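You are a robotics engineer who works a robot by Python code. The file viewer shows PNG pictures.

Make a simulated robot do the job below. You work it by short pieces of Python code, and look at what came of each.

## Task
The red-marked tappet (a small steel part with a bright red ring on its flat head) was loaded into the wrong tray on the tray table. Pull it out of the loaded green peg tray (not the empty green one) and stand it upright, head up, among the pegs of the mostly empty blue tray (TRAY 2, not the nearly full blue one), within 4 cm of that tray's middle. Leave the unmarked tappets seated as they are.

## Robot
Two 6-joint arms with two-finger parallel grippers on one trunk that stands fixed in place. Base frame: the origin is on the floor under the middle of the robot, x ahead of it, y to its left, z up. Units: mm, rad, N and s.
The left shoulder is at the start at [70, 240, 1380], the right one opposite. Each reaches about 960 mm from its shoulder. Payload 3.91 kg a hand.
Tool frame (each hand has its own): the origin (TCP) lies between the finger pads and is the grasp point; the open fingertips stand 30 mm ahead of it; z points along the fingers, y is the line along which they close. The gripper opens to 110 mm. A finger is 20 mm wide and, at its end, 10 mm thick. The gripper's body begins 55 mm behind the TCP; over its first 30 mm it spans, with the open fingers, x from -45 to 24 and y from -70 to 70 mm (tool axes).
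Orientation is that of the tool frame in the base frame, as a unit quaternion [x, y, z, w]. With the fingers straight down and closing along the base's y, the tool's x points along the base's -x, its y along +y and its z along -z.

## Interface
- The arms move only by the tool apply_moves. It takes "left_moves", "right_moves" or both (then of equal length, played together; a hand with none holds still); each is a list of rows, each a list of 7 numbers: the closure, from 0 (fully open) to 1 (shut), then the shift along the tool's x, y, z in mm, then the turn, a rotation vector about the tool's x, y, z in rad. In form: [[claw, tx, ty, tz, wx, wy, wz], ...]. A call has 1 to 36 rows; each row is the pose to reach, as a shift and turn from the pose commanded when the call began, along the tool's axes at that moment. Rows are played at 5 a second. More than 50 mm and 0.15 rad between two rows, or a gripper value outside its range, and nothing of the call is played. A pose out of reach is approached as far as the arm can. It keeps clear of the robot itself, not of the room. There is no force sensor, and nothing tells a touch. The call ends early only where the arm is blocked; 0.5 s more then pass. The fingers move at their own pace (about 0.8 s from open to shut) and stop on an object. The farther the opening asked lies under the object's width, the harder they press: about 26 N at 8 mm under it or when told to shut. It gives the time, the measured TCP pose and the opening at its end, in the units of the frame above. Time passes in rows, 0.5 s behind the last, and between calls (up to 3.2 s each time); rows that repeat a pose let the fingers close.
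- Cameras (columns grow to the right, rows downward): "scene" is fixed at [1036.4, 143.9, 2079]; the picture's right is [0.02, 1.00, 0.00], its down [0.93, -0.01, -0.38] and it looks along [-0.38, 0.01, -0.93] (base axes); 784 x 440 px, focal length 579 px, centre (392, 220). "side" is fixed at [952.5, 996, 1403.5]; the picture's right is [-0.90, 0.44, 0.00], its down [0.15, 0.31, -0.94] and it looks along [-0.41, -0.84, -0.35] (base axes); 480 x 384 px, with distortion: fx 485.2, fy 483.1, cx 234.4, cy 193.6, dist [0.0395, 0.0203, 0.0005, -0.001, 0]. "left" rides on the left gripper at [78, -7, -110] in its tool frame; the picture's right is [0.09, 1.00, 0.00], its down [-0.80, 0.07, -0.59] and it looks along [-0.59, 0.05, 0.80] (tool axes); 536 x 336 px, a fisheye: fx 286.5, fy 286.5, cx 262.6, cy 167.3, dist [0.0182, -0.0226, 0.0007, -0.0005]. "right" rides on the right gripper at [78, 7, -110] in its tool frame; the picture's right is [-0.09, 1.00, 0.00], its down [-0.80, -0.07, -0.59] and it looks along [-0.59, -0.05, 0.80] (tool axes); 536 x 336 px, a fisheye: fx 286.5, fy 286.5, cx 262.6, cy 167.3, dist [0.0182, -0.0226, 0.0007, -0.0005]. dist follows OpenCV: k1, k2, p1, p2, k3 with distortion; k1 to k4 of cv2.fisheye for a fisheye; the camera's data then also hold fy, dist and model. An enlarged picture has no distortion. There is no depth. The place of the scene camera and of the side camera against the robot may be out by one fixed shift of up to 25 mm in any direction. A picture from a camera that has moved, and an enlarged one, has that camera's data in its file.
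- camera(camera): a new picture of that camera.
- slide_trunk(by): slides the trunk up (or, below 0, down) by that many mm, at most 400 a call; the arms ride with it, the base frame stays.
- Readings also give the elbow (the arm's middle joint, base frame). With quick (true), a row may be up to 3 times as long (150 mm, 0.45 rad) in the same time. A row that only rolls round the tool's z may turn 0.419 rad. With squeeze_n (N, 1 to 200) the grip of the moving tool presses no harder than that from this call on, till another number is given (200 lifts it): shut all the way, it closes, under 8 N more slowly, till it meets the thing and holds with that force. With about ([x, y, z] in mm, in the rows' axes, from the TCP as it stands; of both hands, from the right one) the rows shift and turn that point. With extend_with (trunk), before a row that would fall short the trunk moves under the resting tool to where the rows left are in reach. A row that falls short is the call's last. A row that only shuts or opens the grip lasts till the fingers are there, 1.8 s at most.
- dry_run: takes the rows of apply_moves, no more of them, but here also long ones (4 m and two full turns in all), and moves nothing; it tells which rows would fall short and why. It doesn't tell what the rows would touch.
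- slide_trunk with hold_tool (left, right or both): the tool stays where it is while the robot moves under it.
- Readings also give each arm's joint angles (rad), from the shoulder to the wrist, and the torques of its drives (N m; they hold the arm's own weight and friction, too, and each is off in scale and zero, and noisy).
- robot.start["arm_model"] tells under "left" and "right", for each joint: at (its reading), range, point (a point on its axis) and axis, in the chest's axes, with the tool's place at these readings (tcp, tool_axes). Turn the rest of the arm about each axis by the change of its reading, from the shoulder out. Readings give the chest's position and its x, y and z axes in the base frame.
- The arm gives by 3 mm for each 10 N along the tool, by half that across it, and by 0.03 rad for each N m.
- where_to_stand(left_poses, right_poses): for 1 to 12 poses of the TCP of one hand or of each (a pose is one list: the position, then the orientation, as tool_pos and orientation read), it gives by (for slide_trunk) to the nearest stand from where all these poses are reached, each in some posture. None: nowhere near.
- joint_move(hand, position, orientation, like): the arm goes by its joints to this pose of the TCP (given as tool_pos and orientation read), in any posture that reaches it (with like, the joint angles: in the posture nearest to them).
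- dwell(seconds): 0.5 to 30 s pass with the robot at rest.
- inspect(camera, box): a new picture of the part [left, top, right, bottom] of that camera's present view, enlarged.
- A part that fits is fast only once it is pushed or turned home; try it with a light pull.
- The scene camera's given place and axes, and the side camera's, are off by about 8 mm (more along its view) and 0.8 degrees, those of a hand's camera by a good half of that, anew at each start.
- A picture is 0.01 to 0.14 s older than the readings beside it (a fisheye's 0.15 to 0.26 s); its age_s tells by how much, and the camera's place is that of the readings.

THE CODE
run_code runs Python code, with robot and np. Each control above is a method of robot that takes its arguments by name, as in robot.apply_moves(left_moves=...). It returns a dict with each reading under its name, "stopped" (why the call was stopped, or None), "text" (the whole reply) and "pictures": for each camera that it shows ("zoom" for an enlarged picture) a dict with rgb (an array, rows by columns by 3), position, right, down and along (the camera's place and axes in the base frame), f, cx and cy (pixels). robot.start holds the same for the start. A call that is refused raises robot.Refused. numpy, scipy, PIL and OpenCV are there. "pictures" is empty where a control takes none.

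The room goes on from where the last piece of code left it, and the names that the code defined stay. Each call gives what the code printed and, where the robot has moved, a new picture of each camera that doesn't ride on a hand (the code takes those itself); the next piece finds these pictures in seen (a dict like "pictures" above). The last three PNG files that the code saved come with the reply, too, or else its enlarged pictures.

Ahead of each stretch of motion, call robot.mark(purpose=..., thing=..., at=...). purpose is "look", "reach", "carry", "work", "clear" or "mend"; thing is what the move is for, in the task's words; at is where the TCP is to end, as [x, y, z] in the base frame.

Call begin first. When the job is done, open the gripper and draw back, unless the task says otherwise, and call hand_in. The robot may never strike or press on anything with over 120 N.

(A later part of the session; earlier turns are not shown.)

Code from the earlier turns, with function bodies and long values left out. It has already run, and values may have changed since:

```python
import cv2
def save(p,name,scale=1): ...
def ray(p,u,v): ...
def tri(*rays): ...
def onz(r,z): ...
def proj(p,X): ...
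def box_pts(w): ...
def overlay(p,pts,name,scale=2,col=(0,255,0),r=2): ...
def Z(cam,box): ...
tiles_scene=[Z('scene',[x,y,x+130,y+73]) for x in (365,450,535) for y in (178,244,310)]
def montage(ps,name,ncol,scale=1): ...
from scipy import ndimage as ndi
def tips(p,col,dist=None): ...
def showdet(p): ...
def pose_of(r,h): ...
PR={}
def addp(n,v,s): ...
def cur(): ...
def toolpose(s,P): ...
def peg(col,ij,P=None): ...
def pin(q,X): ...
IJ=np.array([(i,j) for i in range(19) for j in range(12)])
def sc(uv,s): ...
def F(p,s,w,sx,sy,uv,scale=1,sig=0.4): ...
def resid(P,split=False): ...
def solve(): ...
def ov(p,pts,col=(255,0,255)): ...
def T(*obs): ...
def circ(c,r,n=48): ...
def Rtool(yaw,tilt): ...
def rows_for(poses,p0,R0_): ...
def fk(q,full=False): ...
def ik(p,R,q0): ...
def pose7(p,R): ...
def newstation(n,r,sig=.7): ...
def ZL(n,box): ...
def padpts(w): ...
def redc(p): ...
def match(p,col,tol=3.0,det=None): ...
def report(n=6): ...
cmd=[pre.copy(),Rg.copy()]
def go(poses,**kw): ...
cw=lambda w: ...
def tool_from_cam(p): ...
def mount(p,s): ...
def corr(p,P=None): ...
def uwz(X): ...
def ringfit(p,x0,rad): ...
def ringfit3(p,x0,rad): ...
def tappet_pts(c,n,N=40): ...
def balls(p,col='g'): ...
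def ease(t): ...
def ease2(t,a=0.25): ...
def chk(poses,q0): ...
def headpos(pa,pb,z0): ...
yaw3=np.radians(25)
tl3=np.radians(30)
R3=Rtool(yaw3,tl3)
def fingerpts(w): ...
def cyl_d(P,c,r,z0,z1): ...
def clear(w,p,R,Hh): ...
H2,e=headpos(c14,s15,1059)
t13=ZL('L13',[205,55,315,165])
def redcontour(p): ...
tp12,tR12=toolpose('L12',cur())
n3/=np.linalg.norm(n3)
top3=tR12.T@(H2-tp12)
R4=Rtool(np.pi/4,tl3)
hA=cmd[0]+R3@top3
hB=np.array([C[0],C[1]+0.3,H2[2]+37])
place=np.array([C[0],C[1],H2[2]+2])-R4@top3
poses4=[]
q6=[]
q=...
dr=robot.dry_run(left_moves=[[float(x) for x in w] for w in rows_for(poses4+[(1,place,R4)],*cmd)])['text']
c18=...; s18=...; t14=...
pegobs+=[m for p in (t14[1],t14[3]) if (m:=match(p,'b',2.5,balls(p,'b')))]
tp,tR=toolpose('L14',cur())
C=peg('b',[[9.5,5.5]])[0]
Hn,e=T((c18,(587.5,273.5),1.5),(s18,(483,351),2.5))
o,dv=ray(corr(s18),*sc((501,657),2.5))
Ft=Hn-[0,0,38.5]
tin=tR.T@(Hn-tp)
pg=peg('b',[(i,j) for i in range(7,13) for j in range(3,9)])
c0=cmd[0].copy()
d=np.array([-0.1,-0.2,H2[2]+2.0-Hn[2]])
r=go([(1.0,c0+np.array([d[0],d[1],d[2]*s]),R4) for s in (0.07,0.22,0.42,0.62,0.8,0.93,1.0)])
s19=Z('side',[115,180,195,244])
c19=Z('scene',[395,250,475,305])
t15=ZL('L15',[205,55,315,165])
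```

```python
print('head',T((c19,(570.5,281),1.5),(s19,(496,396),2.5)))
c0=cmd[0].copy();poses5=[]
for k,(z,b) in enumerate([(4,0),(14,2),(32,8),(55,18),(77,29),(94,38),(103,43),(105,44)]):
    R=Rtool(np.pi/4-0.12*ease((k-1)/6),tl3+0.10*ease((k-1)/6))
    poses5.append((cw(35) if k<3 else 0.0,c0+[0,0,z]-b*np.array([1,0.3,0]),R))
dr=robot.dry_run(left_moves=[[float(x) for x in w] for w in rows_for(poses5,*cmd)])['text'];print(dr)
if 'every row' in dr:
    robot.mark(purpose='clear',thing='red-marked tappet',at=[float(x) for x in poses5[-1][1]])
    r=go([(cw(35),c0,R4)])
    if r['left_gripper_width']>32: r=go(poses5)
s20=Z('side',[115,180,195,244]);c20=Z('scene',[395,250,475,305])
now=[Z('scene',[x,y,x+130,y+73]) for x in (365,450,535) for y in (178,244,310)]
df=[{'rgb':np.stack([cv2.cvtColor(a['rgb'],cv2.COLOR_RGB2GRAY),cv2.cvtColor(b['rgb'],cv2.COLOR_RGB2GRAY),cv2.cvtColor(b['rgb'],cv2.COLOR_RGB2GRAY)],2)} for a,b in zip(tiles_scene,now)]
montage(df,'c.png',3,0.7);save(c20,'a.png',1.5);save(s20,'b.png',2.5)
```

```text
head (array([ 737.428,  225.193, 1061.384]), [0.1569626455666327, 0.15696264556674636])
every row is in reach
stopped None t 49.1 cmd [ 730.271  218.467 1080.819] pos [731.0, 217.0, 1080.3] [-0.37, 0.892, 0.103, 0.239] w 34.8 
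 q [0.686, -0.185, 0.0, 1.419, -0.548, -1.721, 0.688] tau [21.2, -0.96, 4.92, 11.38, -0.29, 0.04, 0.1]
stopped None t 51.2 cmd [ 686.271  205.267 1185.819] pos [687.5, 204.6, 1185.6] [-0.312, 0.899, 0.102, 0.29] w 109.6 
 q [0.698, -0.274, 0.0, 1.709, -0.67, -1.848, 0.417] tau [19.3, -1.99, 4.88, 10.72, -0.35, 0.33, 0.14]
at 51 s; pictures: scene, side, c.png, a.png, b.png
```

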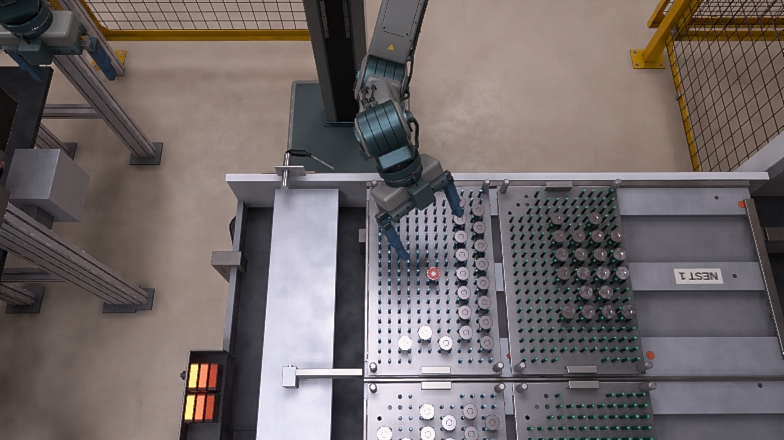

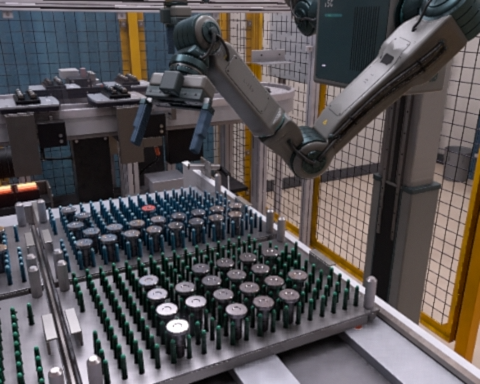

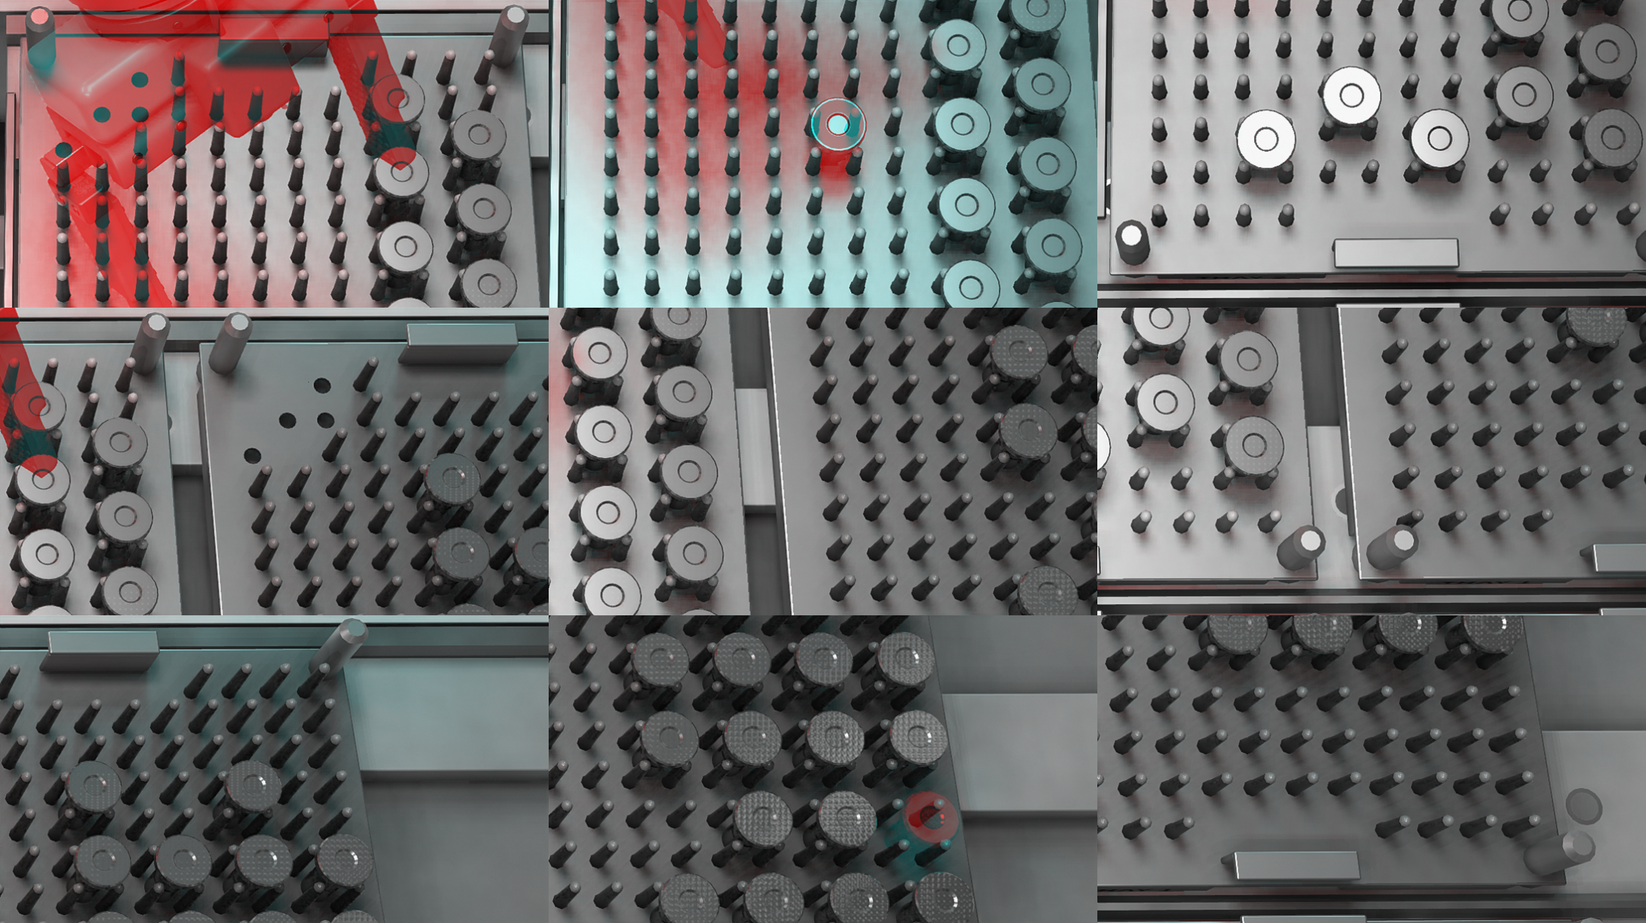

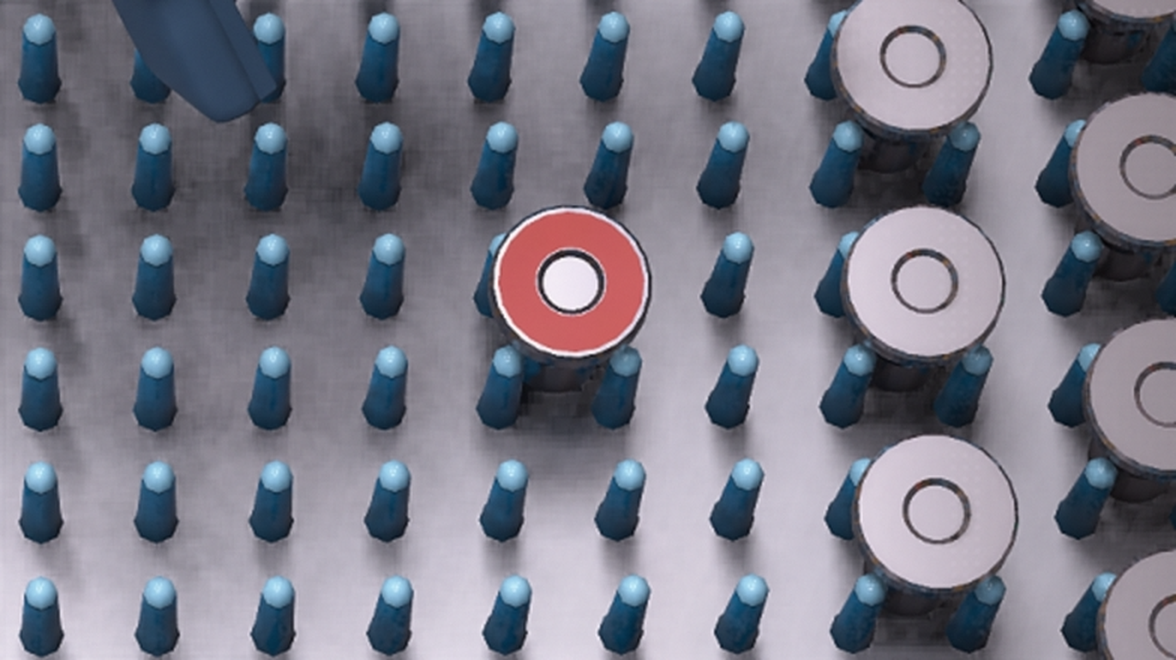

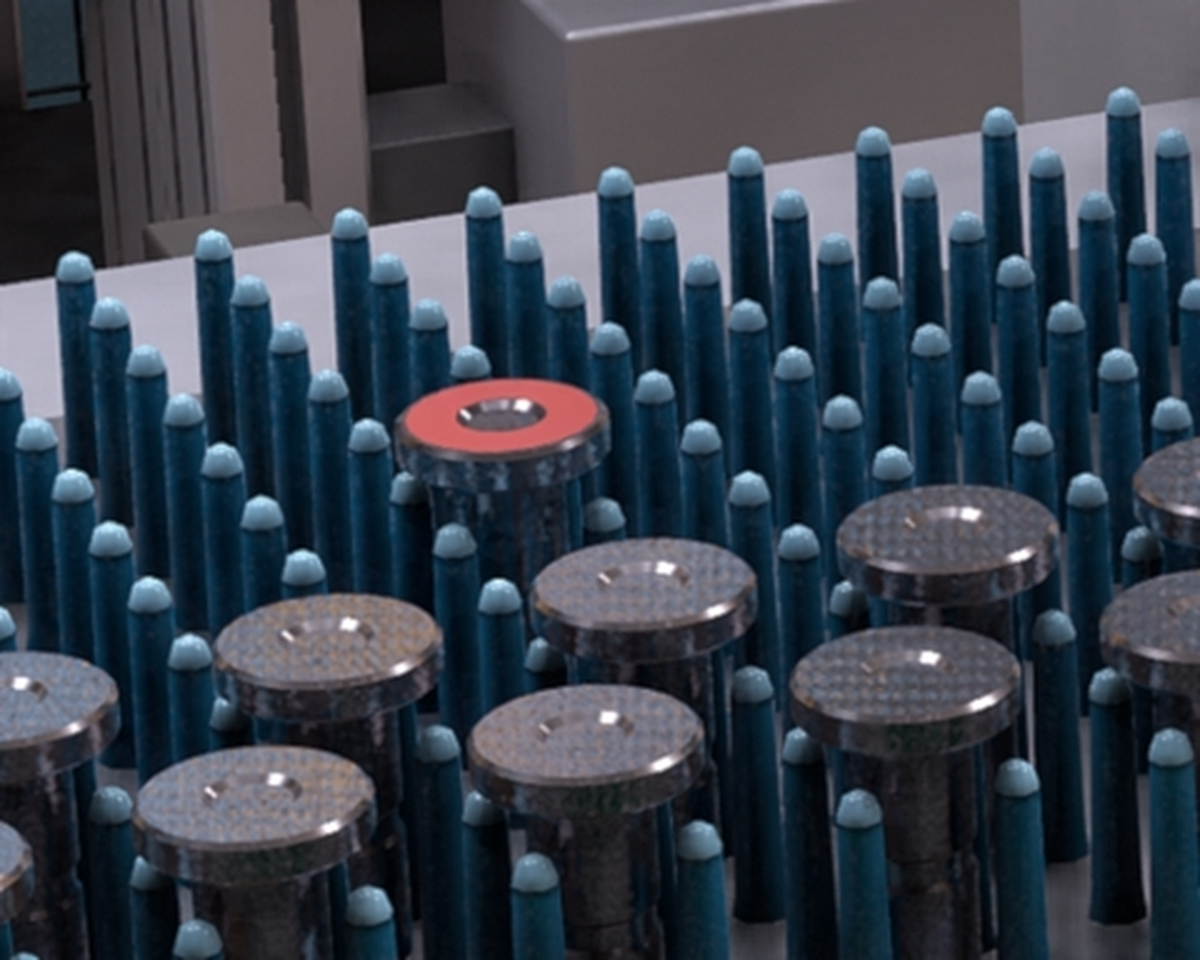

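```python
Hf,e=headpos(c20,s20,1059);print('red head',Hf,e,'distance from middle',np.hypot(*(Hf[:2]-PR['b'][0][:2])))
print('seated neighbour',T((c20,(924,281),1.5),(s20,(644,577),2.5)))
```

```text
red head [ 736.904  225.392 1059.063] 0.02487208228113078 distance from middle 9.022341284981053
seated neighbour (array([ 736.987,  279.26 , 1059.139]), [0.20395086118638642, 0.20395086118629063])
at 51 s; pictures: none, as the robot has not moved
```

Request:
hand_in()

```text
Handed in.
```

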